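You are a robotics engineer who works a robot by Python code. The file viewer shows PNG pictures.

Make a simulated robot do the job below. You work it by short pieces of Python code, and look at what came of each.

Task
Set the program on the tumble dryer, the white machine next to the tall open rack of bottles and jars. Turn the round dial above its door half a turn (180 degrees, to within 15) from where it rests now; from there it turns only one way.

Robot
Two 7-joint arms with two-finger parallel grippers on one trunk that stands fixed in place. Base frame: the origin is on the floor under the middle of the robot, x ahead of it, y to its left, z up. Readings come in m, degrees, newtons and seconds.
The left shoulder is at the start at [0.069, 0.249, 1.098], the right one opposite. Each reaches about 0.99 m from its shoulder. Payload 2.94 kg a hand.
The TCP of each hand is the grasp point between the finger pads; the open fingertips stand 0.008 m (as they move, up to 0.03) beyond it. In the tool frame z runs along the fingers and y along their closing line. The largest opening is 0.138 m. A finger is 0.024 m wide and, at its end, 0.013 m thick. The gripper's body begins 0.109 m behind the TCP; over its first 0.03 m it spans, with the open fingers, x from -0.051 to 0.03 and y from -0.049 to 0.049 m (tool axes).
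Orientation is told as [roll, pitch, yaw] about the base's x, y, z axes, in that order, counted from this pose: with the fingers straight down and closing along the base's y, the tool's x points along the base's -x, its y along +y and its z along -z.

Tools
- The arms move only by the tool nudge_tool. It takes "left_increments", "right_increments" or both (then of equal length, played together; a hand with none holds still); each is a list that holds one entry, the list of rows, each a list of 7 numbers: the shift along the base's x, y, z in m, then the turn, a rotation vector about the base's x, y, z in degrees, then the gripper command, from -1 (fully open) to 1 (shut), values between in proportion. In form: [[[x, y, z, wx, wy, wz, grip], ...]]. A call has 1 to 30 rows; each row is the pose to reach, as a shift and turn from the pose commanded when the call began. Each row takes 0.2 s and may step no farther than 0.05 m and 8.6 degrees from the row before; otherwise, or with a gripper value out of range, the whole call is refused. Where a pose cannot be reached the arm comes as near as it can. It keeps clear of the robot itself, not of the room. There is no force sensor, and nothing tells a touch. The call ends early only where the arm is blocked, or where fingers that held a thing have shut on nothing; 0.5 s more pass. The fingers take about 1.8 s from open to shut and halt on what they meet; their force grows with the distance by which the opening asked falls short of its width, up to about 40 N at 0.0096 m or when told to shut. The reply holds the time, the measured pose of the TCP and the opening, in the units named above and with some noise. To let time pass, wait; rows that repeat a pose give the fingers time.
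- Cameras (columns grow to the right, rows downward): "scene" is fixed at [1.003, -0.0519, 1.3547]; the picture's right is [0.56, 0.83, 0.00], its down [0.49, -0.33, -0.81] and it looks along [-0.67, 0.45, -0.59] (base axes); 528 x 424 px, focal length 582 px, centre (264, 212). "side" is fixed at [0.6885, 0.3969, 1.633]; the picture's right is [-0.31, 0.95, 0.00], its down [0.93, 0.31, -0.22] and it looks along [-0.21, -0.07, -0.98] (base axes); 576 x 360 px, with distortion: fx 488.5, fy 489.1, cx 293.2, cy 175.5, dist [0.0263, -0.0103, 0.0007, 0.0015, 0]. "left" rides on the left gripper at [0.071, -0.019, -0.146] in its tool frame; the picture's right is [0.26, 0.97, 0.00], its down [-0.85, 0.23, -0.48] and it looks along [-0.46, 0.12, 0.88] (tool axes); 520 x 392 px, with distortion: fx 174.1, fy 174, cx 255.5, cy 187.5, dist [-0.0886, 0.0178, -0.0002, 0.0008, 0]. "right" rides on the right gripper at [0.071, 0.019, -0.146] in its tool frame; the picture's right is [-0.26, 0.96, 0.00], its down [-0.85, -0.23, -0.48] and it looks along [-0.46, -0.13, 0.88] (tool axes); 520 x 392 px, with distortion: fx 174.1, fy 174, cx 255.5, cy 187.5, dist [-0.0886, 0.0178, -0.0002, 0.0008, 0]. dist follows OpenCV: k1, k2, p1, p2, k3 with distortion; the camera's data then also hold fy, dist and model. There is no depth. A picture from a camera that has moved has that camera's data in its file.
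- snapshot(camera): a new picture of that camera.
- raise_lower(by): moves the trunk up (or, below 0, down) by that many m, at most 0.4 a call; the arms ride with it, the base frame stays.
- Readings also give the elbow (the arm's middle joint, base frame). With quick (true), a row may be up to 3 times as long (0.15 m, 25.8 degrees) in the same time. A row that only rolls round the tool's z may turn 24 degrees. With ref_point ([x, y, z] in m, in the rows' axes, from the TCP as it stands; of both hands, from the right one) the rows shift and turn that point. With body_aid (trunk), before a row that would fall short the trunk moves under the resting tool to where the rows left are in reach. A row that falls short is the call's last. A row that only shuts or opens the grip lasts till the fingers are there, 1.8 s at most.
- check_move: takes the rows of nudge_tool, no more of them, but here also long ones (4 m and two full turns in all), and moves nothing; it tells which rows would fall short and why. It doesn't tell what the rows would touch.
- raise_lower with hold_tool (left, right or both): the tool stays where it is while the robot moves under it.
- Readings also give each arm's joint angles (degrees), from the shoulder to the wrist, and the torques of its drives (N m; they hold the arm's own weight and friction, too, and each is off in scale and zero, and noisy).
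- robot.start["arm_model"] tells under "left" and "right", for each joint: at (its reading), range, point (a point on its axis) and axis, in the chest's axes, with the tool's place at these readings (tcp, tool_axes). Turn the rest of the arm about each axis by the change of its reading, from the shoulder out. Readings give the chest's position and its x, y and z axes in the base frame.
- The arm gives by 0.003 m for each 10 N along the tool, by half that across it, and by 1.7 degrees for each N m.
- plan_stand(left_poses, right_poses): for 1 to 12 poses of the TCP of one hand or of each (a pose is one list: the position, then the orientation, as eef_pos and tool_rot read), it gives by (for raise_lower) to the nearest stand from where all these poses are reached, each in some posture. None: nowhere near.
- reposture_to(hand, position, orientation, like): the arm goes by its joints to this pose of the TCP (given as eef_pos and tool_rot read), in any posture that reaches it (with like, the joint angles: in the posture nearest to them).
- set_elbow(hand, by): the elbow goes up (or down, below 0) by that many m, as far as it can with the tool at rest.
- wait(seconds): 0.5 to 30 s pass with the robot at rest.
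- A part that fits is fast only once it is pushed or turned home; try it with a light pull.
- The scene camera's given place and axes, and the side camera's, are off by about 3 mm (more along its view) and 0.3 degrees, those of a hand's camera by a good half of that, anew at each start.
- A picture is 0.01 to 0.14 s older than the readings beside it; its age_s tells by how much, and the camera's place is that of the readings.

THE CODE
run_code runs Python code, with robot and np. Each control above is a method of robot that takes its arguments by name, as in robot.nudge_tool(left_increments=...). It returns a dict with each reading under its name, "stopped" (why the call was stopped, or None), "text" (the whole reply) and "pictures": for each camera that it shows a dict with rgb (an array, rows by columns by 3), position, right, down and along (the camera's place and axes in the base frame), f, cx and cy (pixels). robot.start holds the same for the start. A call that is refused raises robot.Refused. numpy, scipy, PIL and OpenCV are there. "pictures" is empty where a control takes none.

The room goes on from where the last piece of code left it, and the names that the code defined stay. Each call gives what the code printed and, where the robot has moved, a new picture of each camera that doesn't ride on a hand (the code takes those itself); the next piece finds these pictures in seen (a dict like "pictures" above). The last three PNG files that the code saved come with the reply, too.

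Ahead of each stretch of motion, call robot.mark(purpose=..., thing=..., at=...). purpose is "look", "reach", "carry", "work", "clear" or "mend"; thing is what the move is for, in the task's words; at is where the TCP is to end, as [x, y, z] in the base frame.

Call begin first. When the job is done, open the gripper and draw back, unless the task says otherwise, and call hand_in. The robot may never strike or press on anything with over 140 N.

Request:
begin()

```text
The code runs in /workdir/runs/start0.
time: 0.0
left_eef_pos: [0.4033, 0.5918, 0.9357]
left_tool_rot: [0.1, 0.0, 0.0]
left_grip_width: 0.1378
left_joint angles: [-7.7, 81.9, 37.0, 117.5, 93.3, -112.1, 22.4]
left_joint torques: [9.14, 15.53, 9.12, 0.4, -1.55, -0.38, -0.34]
left_elbow: [0.0716, 0.6253, 1.0618]
right_eef_pos: [0.509, 0.0373, 0.9914]
right_tool_rot: [0.1, 0.1, 0.0]
right_grip_width: 0.1379
right_joint angles: [99.4, 33.8, -59.8, 88.8, -84.7, 104.1, -103.0]
right_joint torques: [21.72, 8.5, 13.73, -0.62, 0.86, 0.07, -0.04]
right_elbow: [0.4668, -0.2967, 1.1631]
trunk travel left (down, up): [-0.271, 0.463]
chest position: [0.0517, -0.0002, 1.0998]
chest axes: [[0.9893, -0.0005, -0.1461], [0.0004, 1.0, -0.0004], [0.1461, 0.0003, 0.9893]]
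at 0 s; pictures: scene, side
```

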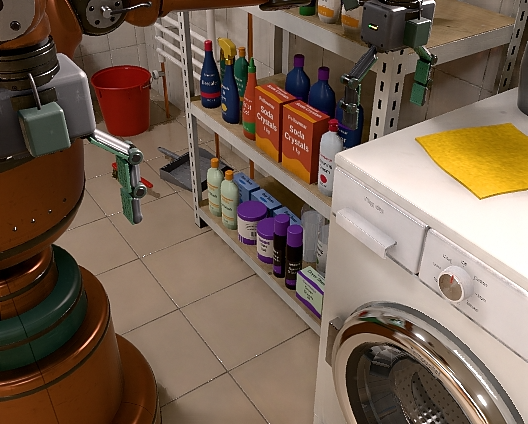

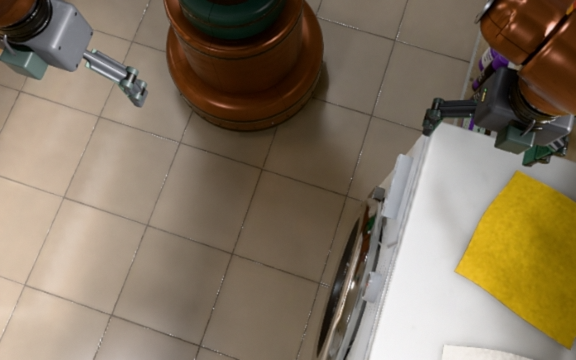

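```python
from PIL import Image
import cv2
print(robot.start.keys())
print(robot.start['arm_model'])
P={}
for c in ['scene','side','left','right']:
    r=robot.snapshot(camera=c)
    P[c]=r['pictures'][c]
    print(c,{k:v for k,v in P[c].items() if k!='rgb'})
def crop(p,box,s,name):
    im=Image.fromarray(p['rgb']).crop(box)
    im=im.resize((im.width*s,im.height*s),Image.BICUBIC); im.save(name)
crop(P['scene'],(400,230,520,330),8,'a.png')
crop(P['left'],(0,0,520,392),2,'b.png')
crop(P['right'],(0,0,520,392),2,'c.png')
```

```text
dict_keys(['stopped', 'text', 'time', 'left_eef_pos', 'left_tool_rot', 'left_grip_width', 'left_joint angles', 'left_joint torques', 'left_elbow', 'right_eef_pos', 'right_tool_rot', 'right_grip_width', 'right_joint angles', 'right_joint torques', 'right_elbow', 'trunk travel left (down, up)', 'chest position', 'chest axes', 'pictures', 'arm_model'])
{'left': {'at': [-7.69, 81.93, 37.02, 117.5, 93.27, -112.12, 22.37], 'range': [[-66.0, 170.0], [-23.0, 147.0], [-147.0, 147.0], [2.0, 144.0], [-164.0, 164.0], [-115.0, 115.0], [-172.0, 172.0]], 'point': [[0.0196, 0.1745, 0.0002], [0.0167, 0.2484, 0.0004], [0.0103, 0.3595, -0.0149], [0.0227, 0.6224, -0.0351], [0.1214, 0.6129, 0.0232], [0.3323, 0.5906, 0.1438], [0.3403, 0.5906, 0.0894]], 'axis': [[0.0002, -0.9552, -0.2959], [0.9911, 0.0396, -0.1274], [0.0571, -0.989, 0.1364], [0.5004, -0.0898, -0.8611], [-0.7926, 0.3526, -0.4974], [-0.3763, -0.9248, -0.0559], [-0.146, -0.0004, 0.9893]], 'slides': [False, False, False, False, False, False, False], 'tcp': [0.3698, 0.5907, -0.1105], 'tool_axes': [[-0.9893, -0.0002, -0.146], [-0.0002, 1.0, 0.0004], [0.146, 0.0004, -0.9893]]}, 'right': {'at': [99.43, 33.83, -59.78, 88.83, -84.72, 104.11, -103.02], 'range': [[-66.0, 170.0], [-23.0, 147.0], [-147.0, 147.0],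 [2.0, 144.0], [-164.0, 164.0], [-115.0, 115.0], [-172.0, 172.0]], 'point': [[0.0196, -0.1754, 0.0], [0.0412, -0.2418, 0.0243], [0.1473, -0.2673, 0.0507], [0.4001, -0.2968, 0.1208], [0.45, -0.2002, 0.1583], [0.4294, 0.0366, 0.2133], [0.4374, 0.0367, 0.1589]], 'axis': [[0.0, -0.9555, 0.2951], [0.1642, -0.2911, -0.9425], [0.9451, -0.2273, 0.2349], [-0.2841, -0.2162, 0.9341], [0.1808, 0.9447, 0.2736], [-0.9637, 0.2257, -0.1424], [0.1463, 0.0005, -0.9892]], 'slides': [False, False, False, False, False, False, False], 'tcp': [0.4669, 0.0368, -0.041], 'tool_axes': [[-0.9892, 0.0004, -0.1463], [0.0003, 1.0, 0.0006], [0.1463, 0.0005, -0.9892]]}}
scene {'position': array([ 1.003 , -0.0519,  1.3547]), 'right': array([0.5607, 0.828 , 0.    ]), 'down': array([ 0.4861, -0.3292, -0.8095]), 'along': array([-0.6703,  0.4539, -0.5871]), 'f': 582.5, 'cx': 264.0, 'cy': 212.0, 'age_s': 0.097}
side {'position': array([0.6885, 0.3969, 1.633 ]), 'right': array([-0.3132,  0.9497,  0.    ]), 'down': array([ 0.9265,  0.3056, -0.2197]), 'along': array([-0.2086, -0.0688, -0.9756]), 'f': 488.5, 'cx': 293.2, 'cy': 175.5, 'fy': 489.1, 'dist': array([ 0.0263, -0.0103,  0.0007,  0.0015,  0.    ]), 'model': 'radial', 'age_s': 0.078}
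left {'position': array([0.3312, 0.5715, 1.082 ]), 'right': array([-2.607e-01,  9.654e-01,  7.000e-04]), 'down': array([0.8494, 0.2289, 0.4756]), 'along': array([ 0.459 ,  0.1246, -0.8797]), 'f': 174.1, 'cx': 255.5, 'cy': 187.5, 'fy': 174.0, 'dist': array([-0.0886,  0.0178, -0.0002,  0.0008,  0.    ]), 'model': 'radial', 'age_s': 0.094}
right {'position': array([0.4374, 0.0563, 1.1387]), 'right': array([2.625e-01, 9.650e-01, 1.000e-04]), 'down': array([ 0.849 , -0.231 ,  0.4753]), 'along': array([ 0.4586, -0.1247, -0.8799]), 'f': 174.1, 'cx': 255.5, 'cy': 187.5, 'fy': 174.0, 'dist': array([-0.0886,  0.0178, -0.0002,  0.0008,  0.    ]), 'model': 'radial', 'age_s': 0.098}
at 0 s; pictures: a.png, b.png, c.png
```

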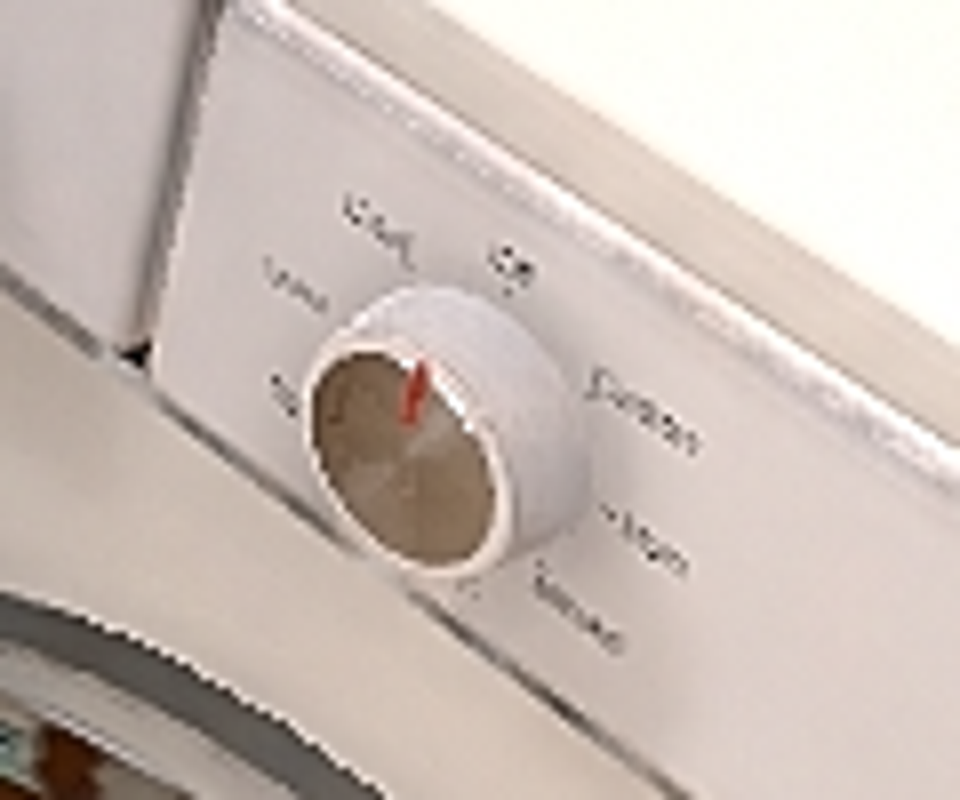

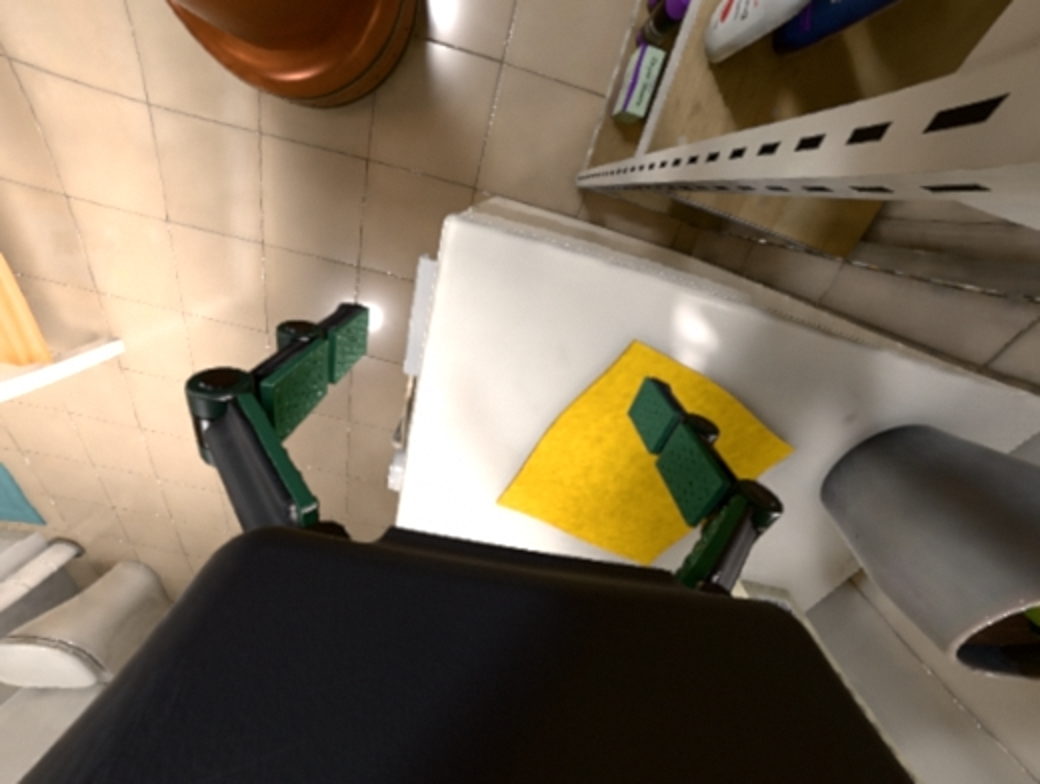

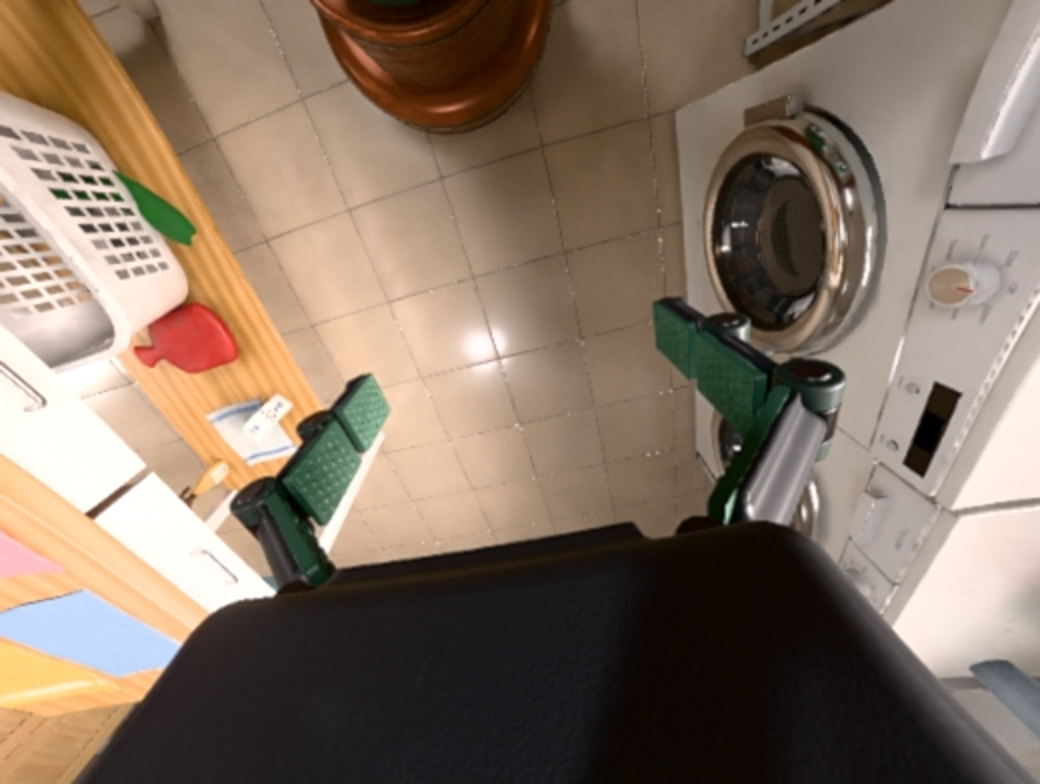

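```python
crop(P['side'],(330,130,450,330),5,'a.png')
crop(P['right'],(440,100,520,180),11,'b.png')
crop(P['left'],(170,90,260,270),6,'c.png')
```

```text
at 0 s; pictures: a.png, b.png, c.png
```

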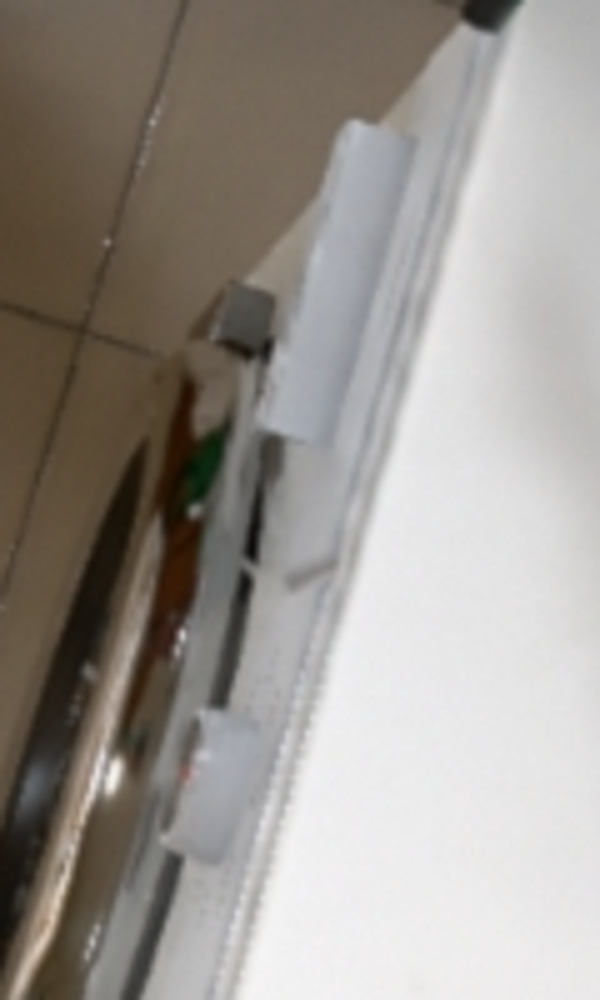

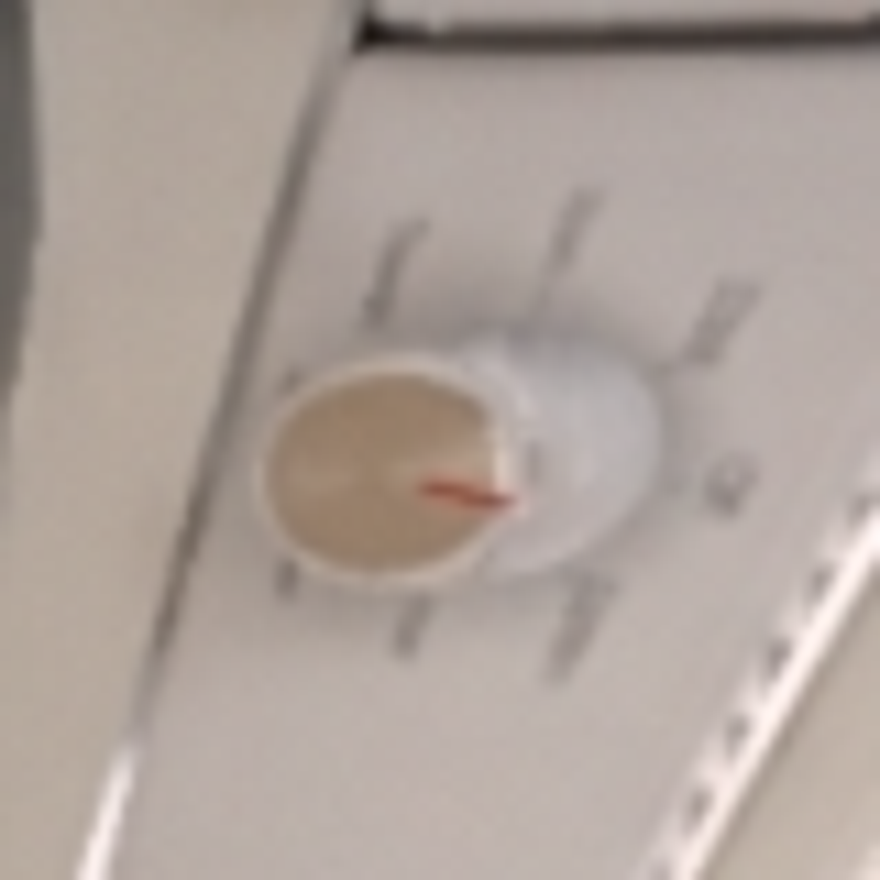

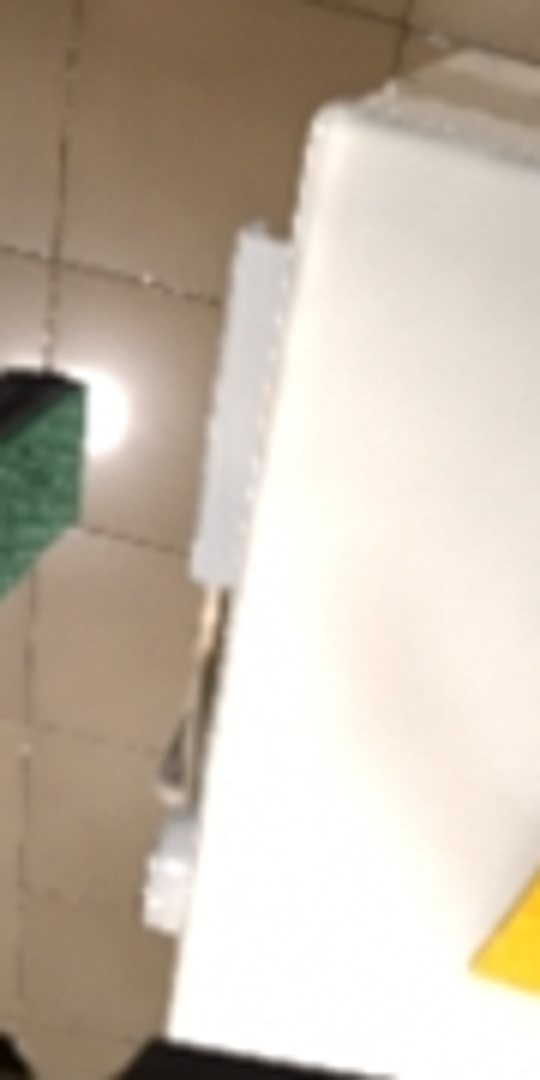

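```python
from scipy.spatial.transform import Rotation as Rot
from scipy.optimize import least_squares
np.set_printoptions(precision=4,suppress=True)
def KD(p):
    return np.array([[p['f'],0,p['cx']],[0,p.get('fy',p['f']),p['cy']],[0,0,1.]]), np.array(p.get('dist',np.zeros(5)),float)
def ray(p,uv):
    K,D=KD(p)
    n=cv2.undistortPointsIter(np.array([[uv]],float),K,D,None,None,(3,100,1e-9))[0,0]
    d=n[0]*p['right']+n[1]*p['down']+p['along']
    return p['position'],d/np.linalg.norm(d)
def proj(p,X):
    X=np.atleast_2d(X)-p['position']
    C=np.stack([X@p['right'],X@p['down'],X@p['along']],1)
    K,D=KD(p)
    return cv2.projectPoints(C,np.zeros(3),np.zeros(3),K,D)[0][:,0]
def tri(obs):
    A=np.zeros((3,3));b=np.zeros(3)
    for p,uv in obs:
        o,d=ray(p,uv);M=np.eye(3)-np.outer(d,d);A+=M;b+=M@o
    X=np.linalg.solve(A,b)
    return X,[proj(p,X)[0]-uv for p,uv in obs]
def onplane(p,uv,n,c):
    o,d=ray(p,uv);n=np.array(n,float);return o+d*(c-o@n)/(d@n)
sc=lambda x,y:(400+x/8-.5,230+y/8-.5)
si=lambda x,y:(330+x/5-.5,130+y/5-.5)
ri=lambda x,y:(440+x/11-.5,100+y/11-.5)
le=lambda x,y:(170+x/6-.5,90+y/6-.5)
print('mark top',tri([(P['scene'],sc(424,364)),(P['side'],si(186,773)),(P['right'],ri(513,502))]))
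print('centre',tri([(P['scene'],sc(405,460)),(P['right'],ri(381,472))]))
print('centre',tri([(P['scene'],sc(405,460)),(P['right'],ri(381,472)),(P['side'],si(178,778))]))
print('gap',tri([(P['scene'],sc(143,357)),(P['right'],ri(366,38))]))
print('corner',tri([(P['scene'],(337,154)),(P['left'],le(322,108))]))
for z in [.85]:
    print([onplane(P['side'],si(*q),[0,0,1],z) for q in [(505,40),(380,470),(240,990)]])
    print([onplane(P['left'],le(*q),[0,0,1],z) for q in [(308,150),(235,580),(168,1030)]])
    print([onplane(P['scene'],sc(*q),[0,0,1],z) for q in [(440,0),(960,335)]])
    print([onplane(P['scene'],sc(*q),[0,0,1],z-.02) for q in [(270,0),(960,455)]])
```

```text
mark top (array([0.6452, 0.5123, 0.8009]), [array([ 0.5956, -0.1164]), array([ 0.7269, -1.2175]), array([-1.1837,  0.8776])])
centre (array([0.6439, 0.515 , 0.7766]), [array([ 0.3435, -0.698 ]), array([-0.7732,  0.0602])])
centre (array([0.6458, 0.5135, 0.7775]), [array([ 0.7542, -0.0466]), array([-1.2595,  1.092 ]), array([ 0.9308, -1.5887])])
gap (array([0.5673, 0.5375, 0.7318]), [array([ 0.0701, -0.1625]), array([-0.193 ,  0.0312])])
corner (array([0.3549, 0.537 , 0.849 ]), [array([-0.5312, -0.0605]), array([0.4386, 0.6557])])
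[array([0.3878, 0.5387, 0.85  ]), array([0.5395, 0.5373, 0.85  ]), array([0.7067, 0.5386, 0.85  ])]
[array([0.363 , 0.5352, 0.85  ]), array([0.4686, 0.5351, 0.85  ]), array([0.6474, 0.5348, 0.85  ])]
[array([0.6131, 0.5381, 0.85  ]), array([0.7205, 0.5387, 0.85  ])]
[array([0.5801, 0.5356, 0.83  ]), array([0.7277, 0.5371, 0.83  ])]
at 0 s; pictures: none, as the robot has not moved
```

```python
from PIL import ImageDraw
def overlay(p,box,s,curves,name):
    im=Image.fromarray(p['rgb']).crop(box); im=im.resize((im.width*s,im.height*s),Image.BICUBIC)
    d=ImageDraw.Draw(im)
    for X,col in curves:
        uv=(proj(p,X)+.5-np.array(box[:2]))*s
        d.line([tuple(q) for q in uv],fill=col,width=1)
    if name: im.save(name)
    return im
def circ(c,r):
    t=np.linspace(0,2*np.pi,60); return np.array(c)+r*np.stack([np.sin(t),0*t,np.cos(t)],1)
cv=[(circ([.6445,.513,.777],.025),'blue'),(circ([.6445,.537,.777],.026),'green')]
overlay(P['scene'],(420,250,490,320),10,cv,'a.png')
overlay(P['side'],(345,255,405,315),10,cv,'b.png')
print('post foot',onplane(P['left'],(290,90),[0,0,1],0),onplane(P['right'],(375,24),[0,0,1],0))
AM=robot.start['arm_model']
def fk(side,q,st):
    m=AM[side]; R=np.eye(3);t=np.zeros(3);pts=[];axs=[]
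    for i in range(7):
        a=np.array(m['axis'][i]);p=np.array(m['point'][i])
        pts.append(R@p+t);axs.append(R@a)
        Ri=Rot.from_rotvec(a/np.linalg.norm(a)*np.radians(q[i]-m['at'][i])).as_matrix()
        t=R@(p-Ri@p)+t;R=R@Ri
    C=np.array(st['chest axes']).T;c=np.array(st['chest position'])
    return C@(R@np.array(m['tcp'])+t)+c, C@R@np.array(m['tool_axes']).T, np.array(pts)@C.T+c, np.array(axs)@C.T
S=robot.start
print(fk('left',S['left_joint angles'],S))
R0=np.diag([-1.,1,-1])
def ik(side,pos,R,q0,st):
    rg=np.array(AM[side]['range'])
    def f(q):
        p,Rq,_,_=fk(side,q,st)
        return np.r_[(p-pos)*1000,np.degrees(Rot.from_matrix(Rq@R.T).as_rotvec())*5,(q-q0)*.02]
    r=least_squares(f,np.clip(q0,rg[:,0]+.1,rg[:,1]-.1),bounds=(rg[:,0],rg[:,1]))
    return r.x,np.abs(r.fun[:6]).max()
q=np.array(S['left_joint angles'],float)
p0=np.array(S['left_eef_pos']);p1=np.array([.645,.45,.777])
for s in np.linspace(0,1,11):
    q,e=ik('left',p0+(p1-p0)*s,Rot.from_rotvec([np.pi/2*s,0,0]).as_matrix()@R0,q,S)
    print(q.round(),round(e,2),fk('left',q,S)[2][3])
d=p1-p0
print(robot.check_move(left_increments=[[[*d,90,0,0,-1]]])['text'])
```

```text
post foot [0.2516 0.749  0.    ] [0.251  0.7582 0.    ]
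(array([0.4015, 0.5901, 0.9358]), array([[-1.    , -0.0002, -0.0005],
       [-0.0002,  1.    , -0.0011],
       [ 0.0005, -0.0011, -1.    ]]), array([[0.0712, 0.1743, 1.0971],
       [0.0684, 0.2482, 1.0977],
       [0.0598, 0.3593, 1.0834],
       [0.0692, 0.6222, 1.0613],
       [0.1754, 0.6127, 1.1045],
       [0.4017, 0.5904, 1.1929],
       [0.4016, 0.5903, 1.1379]]), array([[-0.0434, -0.9553, -0.2924],
       [ 0.9619,  0.0391, -0.271 ],
       [ 0.0762, -0.9889,  0.1275],
       [ 0.3688, -0.0907, -0.9251],
       [-0.8569,  0.3525, -0.3762],
       [-0.3809, -0.9246,  0.0012],
       [ 0.0005,  0.0011,  1.    ]]))
[  -8.   82.   37.  117.   93. -112.   22.] 0.0 [0.0702 0.6223 1.0624]
[  -4.   88.   25.  122.   87. -106.   28.] 0.0 [0.0889 0.6234 1.0911]
[   9.   91.    6.  125.   79. -105.   36.] 0.01 [0.1229 0.6207 1.103 ]
[  25.   84.  -13.  127.   67. -114.   40.] 0.0 [0.1696 0.611  1.0632]
[  41.   83.  -37.  126.   60. -115.   47.] 0.01 [0.2136 0.5991 1.0737]
[  60.   81.  -64.  124.   56. -115.   55.] 0.01 [0.2639 0.5786 1.0937]
[  75.   75.  -87.  119.   55. -115.   62.] 0.01 [0.3179 0.5454 1.1107]
[  85.   66. -104.  111.   56. -115.   68.] 0.0 [0.3694 0.4995 1.118 ]
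[  89.   55. -115.  102.   59. -115.   73.] 0.0 [0.4122 0.4445 1.1115]
[  90.   44. -123.   91.   62. -115.   74.] 0.0 [0.4422 0.3853 1.0897]
[  88.   33. -131.   76.   65. -115.   72.] 0.0 [0.4563 0.3269 1.0507]
every row is in reach
at 0 s; pictures: scene, side, a.png, b.png
```

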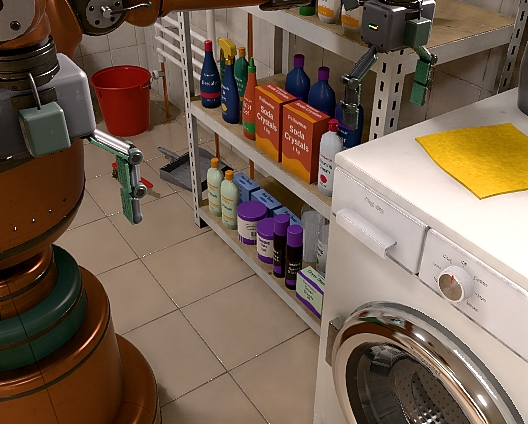

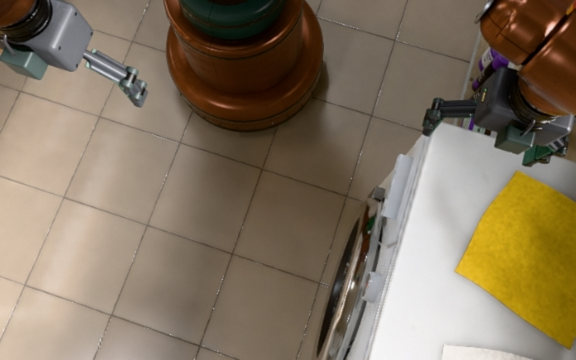

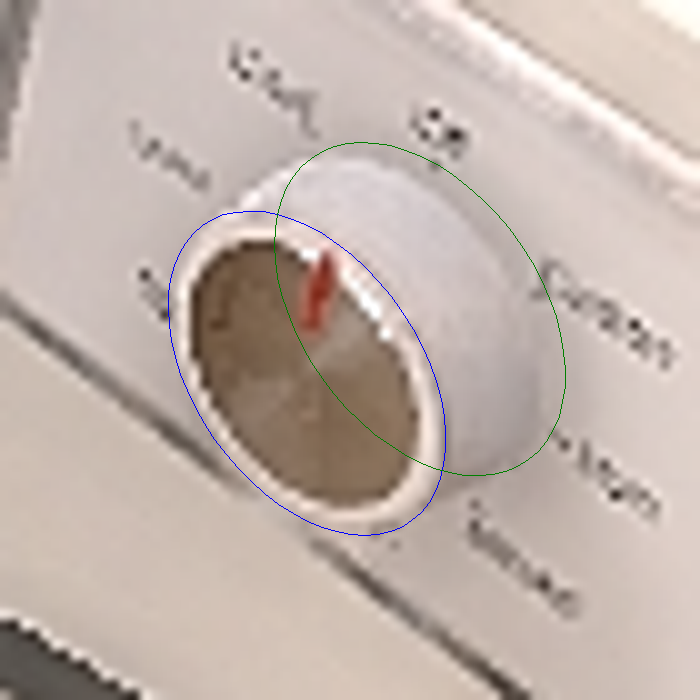

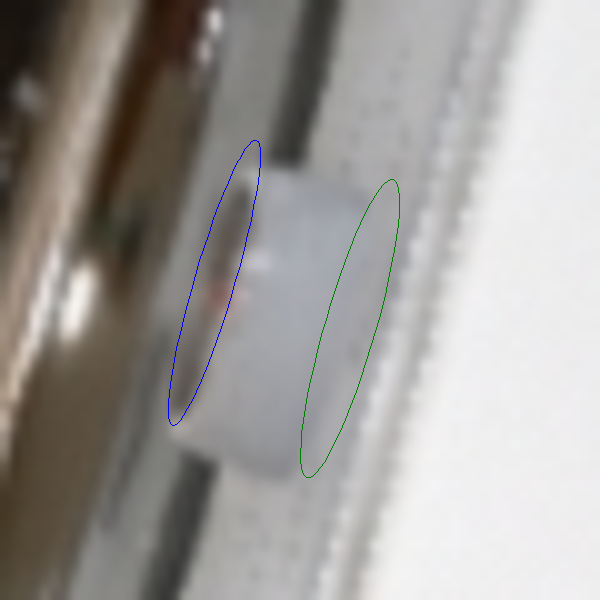

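```python
Rg=Rot.from_rotvec([np.pi/2,0,0]).as_matrix()@R0
rng=np.random.default_rng(0)
for side in ['left','right']:
  for y in [.45,.503]:
    rg=np.array(AM[side]['range']);sol=[]
    for k in range(30):
        q,e=ik(side,np.array([.645,y,.777]),Rg,rng.uniform(rg[:,0],rg[:,1]),S)
        if e<1: sol.append(np.r_[q.round(),fk(side,q,S)[2][3].round(2)])
    print(side,y)
    for s in sorted(sol,key=lambda s:(s[5]>0,s[-1])): print(s.tolist())
cv=[(circ([.6445,.537,.45],.23),'blue'),(circ([.6445,.49,.45],.21),'green')]
overlay(P['scene'],(300,230,528,424),4,cv,'a.png')
overlay(P['right'],(320,20,520,220),4,cv,'b.png')
overlay(P['side'],(280,130,480,360),4,cv,'c.png')
```

```text
left 0.45
[40.0, -1.0, 10.0, 52.0, -93.0, -94.0, 8.0, 0.3, 0.22, 0.79]
[40.0, 9.0, -10.0, 52.0, -73.0, -104.0, 9.0, 0.31, 0.27, 0.8]
[42.0, -8.0, 27.0, 53.0, -109.0, -85.0, 9.0, 0.3, 0.18, 0.8]
[42.0, -7.0, 26.0, 53.0, -108.0, -86.0, 9.0, 0.3, 0.18, 0.8]
[46.0, -14.0, 43.0, 54.0, -123.0, -79.0, 12.0, 0.3, 0.14, 0.81]
[43.0, 20.0, -34.0, 55.0, -48.0, -115.0, 15.0, 0.32, 0.32, 0.82]
[43.0, 20.0, -34.0, 55.0, -48.0, -115.0, 15.0, 0.32, 0.32, 0.82]
[43.0, 20.0, -34.0, 55.0, -48.0, -115.0, 15.0, 0.32, 0.32, 0.82]
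[48.0, -16.0, 49.0, 55.0, -128.0, -76.0, 13.0, 0.3, 0.13, 0.82]
[53.0, -20.0, 64.0, 57.0, -141.0, -71.0, 18.0, 0.31, 0.1, 0.84]
[53.0, -20.0, 65.0, 57.0, -142.0, -71.0, 18.0, 0.31, 0.1, 0.84]
[59.0, -23.0, 78.0, 59.0, -153.0, -67.0, 23.0, 0.32, 0.08, 0.86]
[59.0, -23.0, 78.0, 59.0, -153.0, -67.0, 23.0, 0.32, 0.08, 0.86]
[89.0, -20.0, 139.0, 70.0, 154.0, -61.0, 52.0, 0.39, 0.05, 0.98]
[92.0, -17.0, 147.0, 71.0, 146.0, -62.0, 57.0, 0.4, 0.06, 1.0]
[88.0, 33.0, -131.0, 76.0, 65.0, -115.0, 72.0, 0.46, 0.33, 1.05]
[38.0, 3.0, 3.0, 77.0, 91.0, 98.0, 165.0, 0.29, 0.24, 0.78]
[39.0, 15.0, -14.0, 76.0, 108.0, 111.0, 168.0, 0.31, 0.31, 0.8]
[41.0, 19.0, -20.0, 76.0, 114.0, 115.0, 170.0, 0.31, 0.33, 0.81]
[93.0, -15.0, 131.0, 60.0, -19.0, 64.0, -144.0, 0.41, 0.07, 1.01]
[96.0, -11.0, 142.0, 58.0, -30.0, 68.0, -139.0, 0.43, 0.09, 1.03]
[95.0, 22.0, -147.0, 52.0, -102.0, 101.0, -127.0, 0.47, 0.25, 1.07]
left 0.503
[40.0, 21.0, -27.0, 55.0, -52.0, -109.0, 13.0, 0.31, 0.34, 0.81]
[41.0, 23.0, -30.0, 56.0, -49.0, -110.0, 14.0, 0.31, 0.35, 0.82]
[43.0, 28.0, -42.0, 58.0, -36.0, -115.0, 18.0, 0.32, 0.37, 0.84]
[64.0, -20.0, 92.0, 62.0, -164.0, -58.0, 28.0, 0.34, 0.09, 0.87]
[81.0, -19.0, 125.0, 69.0, 164.0, -55.0, 46.0, 0.38, 0.07, 0.94]
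[81.0, -19.0, 125.0, 69.0, 164.0, -55.0, 46.0, 0.38, 0.07, 0.94]
[81.0, -19.0, 125.0, 69.0, 164.0, -55.0, 46.0, 0.38, 0.07, 0.94]
[91.0, -12.0, 147.0, 73.0, 141.0, -58.0, 60.0, 0.42, 0.08, 1.0]
[91.0, -12.0, 147.0, 73.0, 141.0, -58.0, 60.0, 0.42, 0.08, 1.0]
[91.0, 34.0, -140.0, 77.0, 68.0, -107.0, 73.0, 0.46, 0.33, 1.07]
[94.0, 31.0, -147.0, 77.0, 75.0, -102.0, 75.0, 0.46, 0.31, 1.08]
[94.0, 31.0, -147.0, 77.0, 75.0, -102.0, 75.0, 0.46, 0.31, 1.08]
[37.0, 3.0, 11.0, 77.0, 90.0, 90.0, 165.0, 0.29, 0.24, 0.78]
[40.0, 25.0, -20.0, 76.0, 121.0, 113.0, 172.0, 0.31, 0.37, 0.82]
[48.0, -15.0, 44.0, 76.0, 61.0, 68.0, 171.0, 0.31, 0.13, 0.82]
[49.0, -16.0, 46.0, 76.0, 59.0, 67.0, 172.0, 0.31, 0.13, 0.82]
[40.0, 25.0, -20.0, 76.0, 121.0, 113.0, 172.0, 0.31, 0.37, 0.82]
[96.0, -4.0, 147.0, 57.0, -39.0, 66.0, -135.0, 0.45, 0.13, 1.04]
[93.0, 28.0, -143.0, 54.0, -110.0, 100.0, -127.0, 0.47, 0.29, 1.07]
right 0.45
right 0.503
at 0 s; pictures: a.png, b.png, c.png
```

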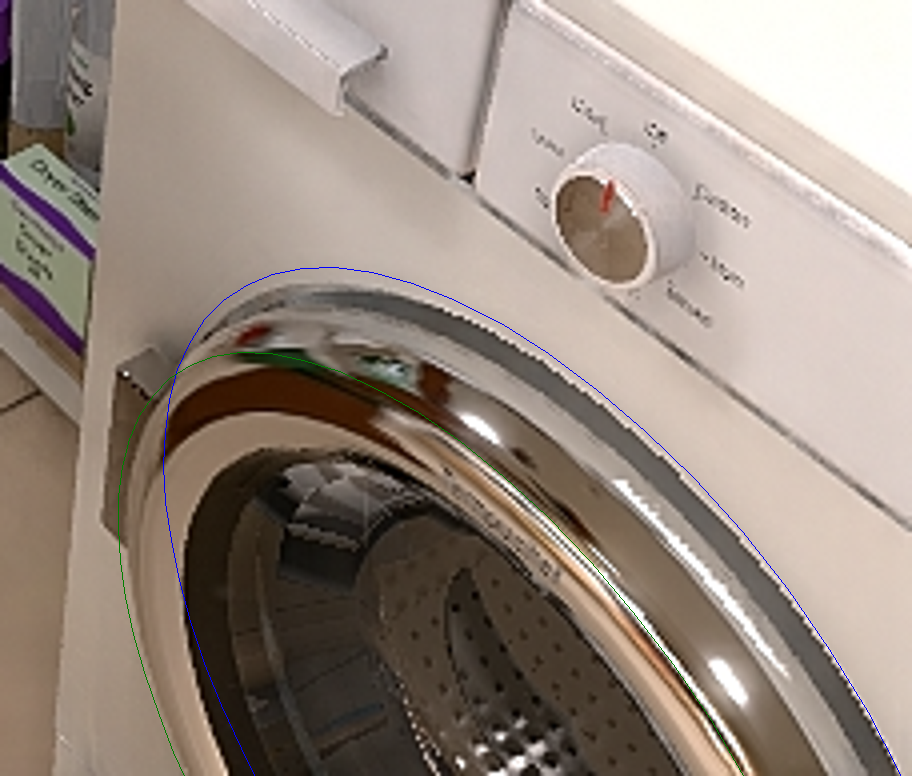

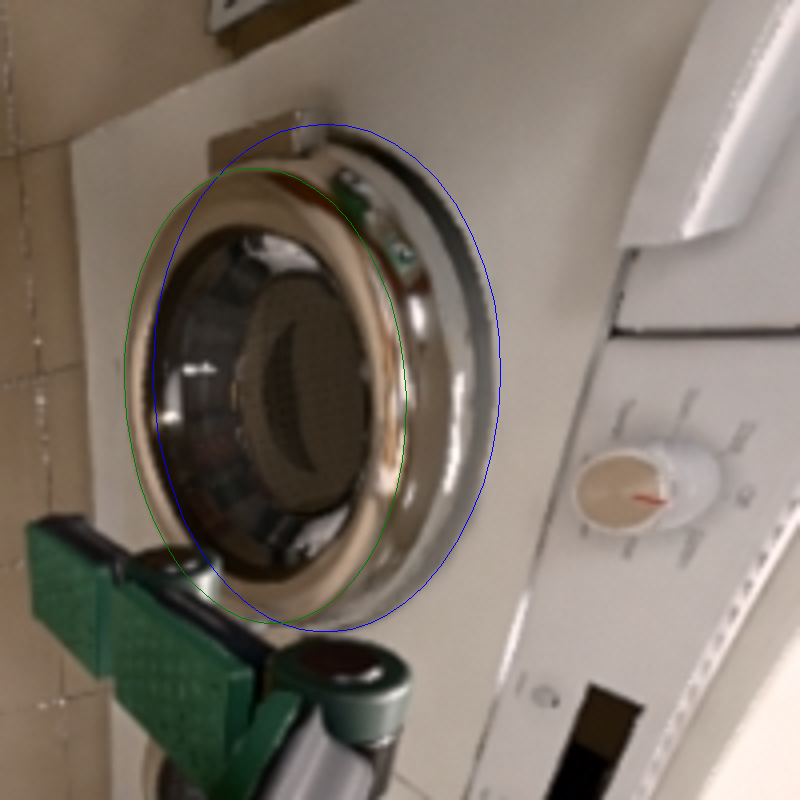

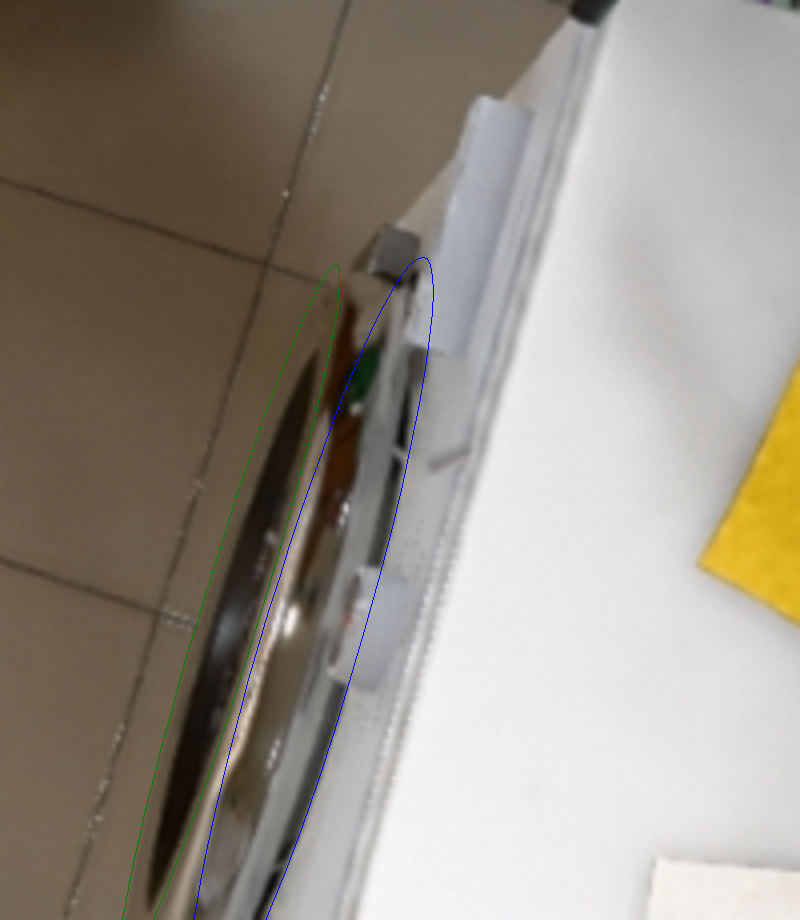

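```python
G=lambda w:float(1-2*w/.138)
p0=np.array(S['left_eef_pos']);p1=np.array([.645,.458,.777])
c1=np.array([.46,.50,.945]);c2=np.array([.62,.435,.86])
N=18;rows=[];q=np.array(S['left_joint angles'],float)
for i in range(1,N+1):
    u=i/N;s=u*u*(3-2*u)*.75+.25*u
    p=(1-s)**3*p0+3*(1-s)**2*s*c1+3*(1-s)*s*s*c2+s**3*p1
    w=.138+(.08-.138)*s
    rows.append([*map(float,p-p0),90*s,0,0,G(w)])
    R=Rot.from_rotvec([np.pi/2*s,0,0]).as_matrix()@R0
    pts=[p+R@np.array([0,sg*(w/2+.015),.028]) for sg in(1,-1)]+[p+R@np.array([0,sg*(w/2+.04),-.04]) for sg in(1,-1)]
    cl=min(np.hypot(max(.533-t[1],0),max(t[2]-.855,0)) for t in pts)
    q,e=ik('left',p,R,q,S)
    print(p.round(3),round(cl,3),q.round(),round(e,2),fk('left',q,S)[2][[3,5]].round(2).tolist())
print(robot.check_move(left_increments=[rows])['text'])
dg=np.array([.645,.503,.777])-p0
ex=[[*map(float,dg),*np.degrees((Rot.from_rotvec([0,np.radians(a),0])*Rot.from_rotvec([np.pi/2,0,0])).as_rotvec()).tolist(),G(.08)] for a in [0,45,90,135,180,190]]
print(robot.check_move(left_increments=[rows+ex])['text'])
```

```text
[0.407 0.586 0.936] 0.056 [  -7.   83.   35.  119.   92. -111.   24.] 0.0 [[0.07, 0.62, 1.07], [0.41, 0.58, 1.19]]
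[0.413 0.577 0.936] 0.059 [  -6.   85.   33.  121.   91. -110.   26.] 0.0 [[0.08, 0.62, 1.08], [0.41, 0.56, 1.19]]
[0.423 0.566 0.936] 0.059 [  -5.   89.   28.  123.   90. -108.   30.] 0.0 [[0.09, 0.62, 1.1], [0.42, 0.53, 1.19]]
[0.435 0.552 0.934] 0.061 [  -1.   94.   20.  126.   88. -104.   35.] 0.0 [[0.1, 0.62, 1.13], [0.44, 0.49, 1.18]]
[0.451 0.538 0.93 ] 0.064 [  15.   95.    2.  128.   84. -106.   40.] 0.01 [[0.13, 0.62, 1.13], [0.45, 0.45, 1.17]]
[0.469 0.523 0.924] 0.068 [  30.   88.  -13.  130.   76. -115.   44.] 0.0 [[0.18, 0.61, 1.09], [0.47, 0.41, 1.16]]
[0.49  0.508 0.915] 0.073 [  47.   88.  -35.  130.   72. -115.   50.] 0.01 [[0.21, 0.6, 1.11], [0.49, 0.37, 1.13]]
[0.513 0.494 0.904] 0.071 [  65.   85.  -59.  128.   69. -115.   55.] 0.01 [[0.25, 0.58, 1.13], [0.51, 0.34, 1.11]]
[0.536 0.482 0.891] 0.065 [  78.   80.  -78.  125.   66. -115.   60.] 0.01 [[0.3, 0.56, 1.14], [0.54, 0.3, 1.07]]
[0.559 0.472 0.876] 0.057 [  86.   73.  -92.  120.   64. -115.   65.] 0.0 [[0.34, 0.53, 1.15], [0.56, 0.27, 1.04]]
[0.58  0.463 0.861] 0.048 [  90.   66. -102.  114.   63. -115.   68.] 0.0 [[0.37, 0.49, 1.15], [0.58, 0.24, 0.99]]
[0.598 0.458 0.845] 0.042 [  92.   59. -109.  107.   63. -115.   70.] 0.0 [[0.4, 0.46, 1.14], [0.6, 0.22, 0.95]]
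[0.613 0.455 0.829] 0.039 [  93.   53. -115.  101.   63. -115.   71.] 0.0 [[0.42, 0.43, 1.13], [0.61, 0.21, 0.91]]
[0.625 0.453 0.814] 0.04 [  92.   47. -120.   94.   63. -115.   72.] 0.0 [[0.44, 0.4, 1.11], [0.63, 0.2, 0.87]]
[0.634 0.454 0.801] 0.043 [  91.   42. -123.   88.   63. -115.   72.] 0.0 [[0.45, 0.37, 1.09], [0.63, 0.2, 0.84]]
[0.64  0.455 0.79 ] 0.045 [  90.   38. -126.   83.   64. -115.   72.] 0.0 [[0.45, 0.35, 1.07], [0.64, 0.2, 0.81]]
[0.643 0.457 0.782] 0.047 [  88.   36. -129.   79.   64. -115.   72.] 0.0 [[0.45, 0.34, 1.06], [0.64, 0.2, 0.79]]
[0.645 0.458 0.777] 0.047 [  87.   34. -130.   76.   64. -115.   71.] 0.0 [[0.45, 0.33, 1.05], [0.65, 0.2, 0.78]]
left hand would fall short: row 10, 11, 12, 13, 14, 15, 16, 17, 18 (row 10: joint 1, 2 at its end (1 is at the shoulder); short by 0.01 m and 2.0 degrees; another posture of the arm reaches the last pose; with body_aid the robot looks for a place from which the rows are in reach)
left hand would fall short: row 10, 11, 12, 13, 14, 15, 16, 17, 18, 19, 20, 21, 22, 23, 24 (row 10: joint 1, 2 at its end (1 is at the shoulder); short by 0.01 m and 2.0 degrees; another posture of the arm reaches the last pose; with body_aid the robot looks for a place from which the rows are in reach)
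at 0 s; pictures: scene, side
```

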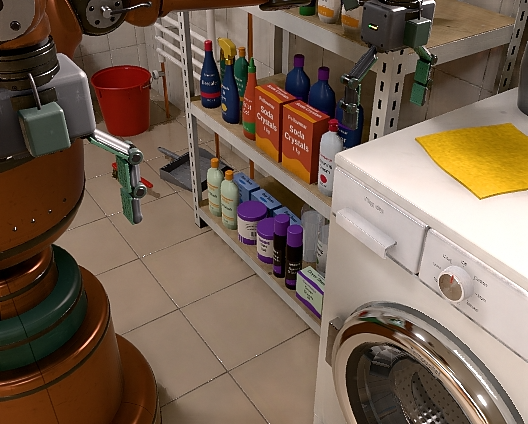

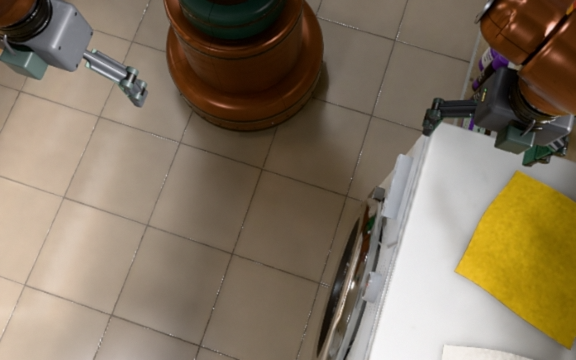

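```python
def mk(c1,c2,pw,tilt,p1=np.array([.645,.46,.777]),N=20,show=False):
    rows=[];q=np.array(S['left_joint angles'],float);mc=1;m2=0
    for i in range(1,N+1):
        u=i/N;s=u*u*(3-2*u)*.75+.25*u
        p=(1-s)**3*p0+3*(1-s)**2*s*np.array(c1)+3*(1-s)*s*s*np.array(c2)+s**3*p1
        w=.138+(.08-.138)*s
        r=Rot.from_rotvec([np.pi/2*s**pw,0,0])*Rot.from_rotvec([0,-np.radians(tilt)*np.sin(np.pi*s),0])
        rows.append([*map(float,p-p0),*np.degrees(r.as_rotvec()).tolist(),G(w)])
        R=r.as_matrix()@R0
        pts=[p+R@np.array([0,sg*(w/2+.015),.028]) for sg in(1,-1)]+[p+R@np.array([0,sg*(w/2+.04),-.04]) for sg in(1,-1)]
        cl=min(np.hypot(max(.533-t[1],0),max(t[2]-.855,0)) for t in pts);mc=min(mc,cl)
        q,e=ik('left',p,R,q,S);m2=max(m2,q[1])
        if show: print(p.round(3),round(cl,3),q.round(),round(e,2),fk('left',q,S)[2][[3,5]].round(2).tolist())
    return rows,mc,m2
for c1,c2,pw,tilt in [([.52,.56,.93],[.63,.45,.88],1,0),([.52,.56,.93],[.63,.45,.88],1.3,0),([.52,.54,.93],[.63,.44,.88],1.6,0),([.54,.55,.93],[.66,.44,.88],1.3,0),([.52,.56,.93],[.63,.45,.88],1.3,10),([.54,.55,.93],[.68,.44,.88],1.3,20)]:
    rows,mc,m2=mk(c1,c2,pw,tilt)
    print(c1,c2,pw,tilt,round(mc,3),round(m2),robot.check_move(left_increments=[rows+ex])['text'])
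```

```text
[0.52, 0.56, 0.93] [0.63, 0.45, 0.88] 1 0 0.033 94 left hand would fall short: row 11, 12, 13, 14, 15, 16, 17, 18, 19, 20, 21, 22, 23, 24, 25, 26 (row 11: joint 1, 2 at its end (1 is at the shoulder); short by 0.007 m and 2.0 degrees; another posture of the arm reaches the last pose; with body_aid the robot looks for a place from which the rows are in reach)
[0.52, 0.56, 0.93] [0.63, 0.45, 0.88] 1.3 0 0.028 93 left hand would fall short: row 12, 13, 14, 15, 16, 17, 18, 19, 20, 21, 22, 23, 24, 25, 26 (row 12: joint 1, 2 at its end (1 is at the shoulder); short by 0.016 m and 5.0 degrees; another posture of the arm reaches the last pose; with body_aid the robot looks for a place from which the rows are in reach)
[0.52, 0.54, 0.93] [0.63, 0.44, 0.88] 1.6 0 0.028 92 left hand would fall short: row 12, 13, 14, 15, 16, 17, 18, 19, 20, 21, 22, 23, 24, 25, 26 (row 12: joint 1, 2 at its end (1 is at the shoulder); short by 0.008 m and 2.0 degrees; another posture of the arm reaches the last pose; with body_aid the robot looks for a place from which the rows are in reach)
[0.54, 0.55, 0.93] [0.66, 0.44, 0.88] 1.3 0 0.032 92 left hand would fall short: row 12, 13, 14, 15, 16, 17, 18, 19, 20, 21, 22, 23, 24, 25, 26 (row 12: joint 1, 2 at its end (1 is at the shoulder); short by 0.025 m and 7.0 degrees; another posture of the arm reaches the last pose; with body_aid the robot looks for a place from which the rows are in reach)
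[0.52, 0.56, 0.93] [0.63, 0.45, 0.88] 1.3 10 0.028 93 left hand would fall short: row 13, 14, 15, 16, 17, 18, 19, 20, 21, 22, 23, 24, 25, 26 (row 13: joint 1, 2 at its end (1 is at the shoulder); short by 0.023 m and 7.0 degrees; another posture of the arm reaches the last pose; with body_aid the robot looks for a place from which the rows are in reach)
[0.54, 0.55, 0.93] [0.68, 0.44, 0.88] 1.3 20 0.032 89 left hand would fall short: row 13, 14, 15, 16, 17, 18, 19, 20, 21, 22, 23, 24, 25, 26 (row 13: joint 1, 2 at its end (1 is at the shoulder); short by 0.02 m and 7.0 degrees; another posture of the arm reaches the last pose; with body_aid the robot looks for a place from which the rows are in reach)
at 0 s; pictures: scene, side
```

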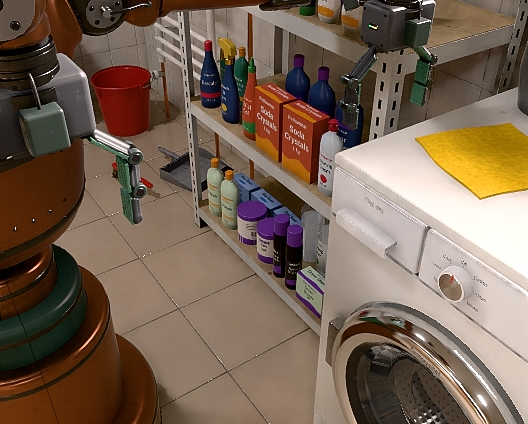

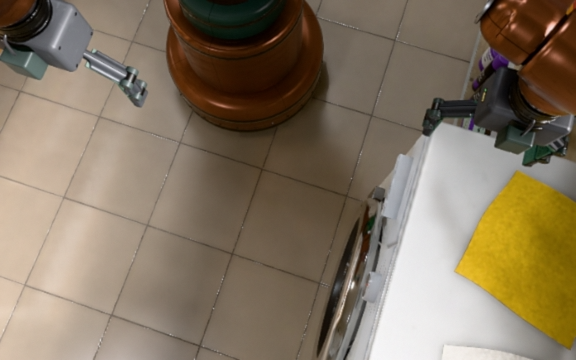

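```python
qs=np.array(S['left_joint angles'],float)
p1=np.array([.645,.46,.777])
for g in [[40,9,-10,52,-73,-104,9],[40,-1,10,52,-93,-94,8],[91,28,-140,77,68,-107,73],[89,-20,139,70,154,-61,52],[38,3,3,77,91,98,165]]:
    qg,e=ik('left',p1,Rg,np.array(g,float),S);print('goal',qg.round(),e)
    for s in np.linspace(0,1,9):
        p,R,pts,_=fk('left',qs+(qg-qs)*s,S)
        print(' ',p.round(3),R[:,2].round(2),pts[3].round(2),pts[5].round(2))
```

```text
goal [  40.    9.  -10.   53.  -73. -103.    9.] 0.00014393173893323502
  [0.402 0.59  0.936] [-0. -0. -1.] [0.07 0.62 1.06] [0.4  0.59 1.19]
  [0.424 0.675 0.89 ] [ 0.08  0.11 -0.99] [0.08 0.61 1.  ] [0.4  0.65 1.15]
  [0.427 0.738 0.83 ] [ 0.05  0.23 -0.97] [0.1  0.59 0.94] [0.41 0.68 1.08]
  [0.426 0.768 0.767] [-0.06  0.36 -0.93] [0.13 0.56 0.89] [0.44 0.68 1.01]
  [0.432 0.766 0.716] [-0.19  0.49 -0.85] [0.16 0.51 0.85] [0.48 0.64 0.93]
  [0.457 0.735 0.688] [-0.29  0.64 -0.72] [0.2  0.46 0.81] [0.53 0.57 0.87]
  [0.505 0.676 0.689] [-0.3   0.8  -0.52] [0.24 0.4  0.8 ] [0.58 0.47 0.82]
  [0.572 0.587 0.72 ] [-0.2   0.94 -0.28] [0.28 0.34 0.79] [0.62 0.35 0.79]
  [0.645 0.46  0.777] [-0.  1. -0.] [0.3  0.27 0.8 ] [0.65 0.2  0.78]
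goal [ 40.   0.  10.  52. -93. -93.   8.] 9.114924277278831e-05
  [0.402 0.59  0.936] [-0. -0. -1.] [0.07 0.62 1.06] [0.4  0.59 1.19]
  [0.43  0.687 0.902] [ 0.14  0.13 -0.98] [0.08 0.61 0.99] [0.39 0.65 1.15]
  [0.431 0.763 0.85 ] [ 0.14  0.28 -0.95] [0.1  0.58 0.93] [0.39 0.69 1.09]
  [0.421 0.803 0.787] [ 0.03  0.42 -0.91] [0.12 0.55 0.87] [0.41 0.69 1.02]
  [0.417 0.802 0.731] [-0.13  0.54 -0.83] [0.16 0.5  0.83] [0.45 0.66 0.94]
  [0.435 0.766 0.698] [-0.27  0.66 -0.7 ] [0.2  0.44 0.8 ] [0.5  0.6  0.88]
  [0.482 0.7   0.694] [-0.31  0.8  -0.51] [0.24 0.37 0.78] [0.56 0.49 0.82]
  [0.558 0.601 0.722] [-0.22  0.94 -0.27] [0.27 0.3  0.78] [0.62 0.36 0.79]
  [0.645 0.46  0.777] [-0.  1. -0.] [0.3  0.22 0.79] [0.65 0.2  0.78]
goal [  92.   30. -139.   77.   72. -109.   74.] 0.0002575690865036506
  [0.402 0.59  0.936] [-0. -0. -1.] [0.07 0.62 1.06] [0.4  0.59 1.19]
  [0.415 0.555 0.832] [-0.16 -0.12 -0.98] [0.11 0.61 1.01] [0.46 0.59 1.08]
  [0.426 0.495 0.742] [-0.34 -0.15 -0.93] [0.16 0.59 0.97] [0.51 0.53 0.98]
  [0.431 0.428 0.672] [-0.5  -0.08 -0.86] [0.22 0.56 0.94] [0.56 0.45 0.89]
  [0.431 0.379 0.624] [-0.59  0.12 -0.8 ] [0.28 0.52 0.93] [0.58 0.35 0.83]
  [0.441 0.362 0.6  ] [-0.59  0.39 -0.71] [0.34 0.47 0.94] [0.59 0.26 0.78]
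  [0.476 0.382 0.607] [-0.45  0.69 -0.57] [0.4  0.42 0.97] [0.59 0.21 0.75]
  [0.547 0.424 0.66 ] [-0.23  0.91 -0.34] [0.44 0.36 1.01] [0.61 0.19 0.75]
  [0.645 0.46  0.777] [-0.  1. -0.] [0.46 0.31 1.07] [0.65 0.2  0.78]
goal [ 88. -19. 139.  70. 154. -60.  53.] 0.00018308158675621092
  [0.402 0.59  0.936] [-0. -0. -1.] [0.07 0.62 1.06] [0.4  0.59 1.19]
  [0.469 0.561 1.019] [ 0.45 -0.38 -0.81] [0.09 0.61 0.98] [0.35 0.66 1.23]
  [0.49  0.563 1.12 ] [ 0.71 -0.63 -0.3 ] [0.14 0.57 0.92] [0.31 0.73 1.2 ]
  [0.468 0.6   1.194] [ 0.69 -0.65  0.32] [0.21 0.52 0.87] [0.29 0.77 1.11]
  [0.432 0.66  1.204] [ 0.41 -0.41  0.82] [0.28 0.44 0.85] [0.33 0.77 0.99]
  [0.422 0.711 1.138] [0.06 0.03 1.  ] [0.35 0.35 0.85] [0.41 0.7  0.88]
  [0.465 0.711 1.018] [-0.18  0.51  0.84] [0.39 0.25 0.88] [0.51 0.58 0.8 ]
  [0.552 0.63  0.885] [-0.19  0.87  0.45] [0.41 0.15 0.93] [0.6  0.41 0.77]
  [0.645 0.46  0.777] [-0.  1. -0.] [0.39 0.05 0.98] [0.65 0.2  0.78]
goal [ 38.   4.   3.  77.  92.  97. 165.] 9.377641364168466e-05
  [0.402 0.59  0.936] [-0. -0. -1.] [0.07 0.62 1.06] [0.4  0.59 1.19]
  [0.519 0.55  0.916] [ 0.44 -0.32 -0.84] [0.08 0.61 1.  ] [0.41 0.63 1.13]
  [0.623 0.538 0.944] [ 0.78 -0.43 -0.45] [0.09 0.59 0.93] [0.42 0.65 1.06]
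  [0.696 0.56  0.982] [ 0.95 -0.31 -0.  ] [0.12 0.55 0.88] [0.45 0.64 0.98]
  [0.733 0.602 0.997] [ 0.94 -0.    0.34] [0.15 0.5  0.83] [0.49 0.6  0.91]
  [0.739 0.634 0.971] [0.79 0.38 0.48] [0.19 0.45 0.8 ] [0.54 0.54 0.85]
  [0.724 0.629 0.911] [0.55 0.72 0.42] [0.23 0.39 0.78] [0.58 0.44 0.8 ]
  [0.693 0.571 0.838] [0.28 0.93 0.23] [0.26 0.32 0.78] [0.62 0.33 0.78]
  [0.645 0.46  0.777] [-0.  1. -0.] [0.29 0.24 0.78] [0.64 0.2  0.78]
at 0 s; pictures: none, as the robot has not moved
```

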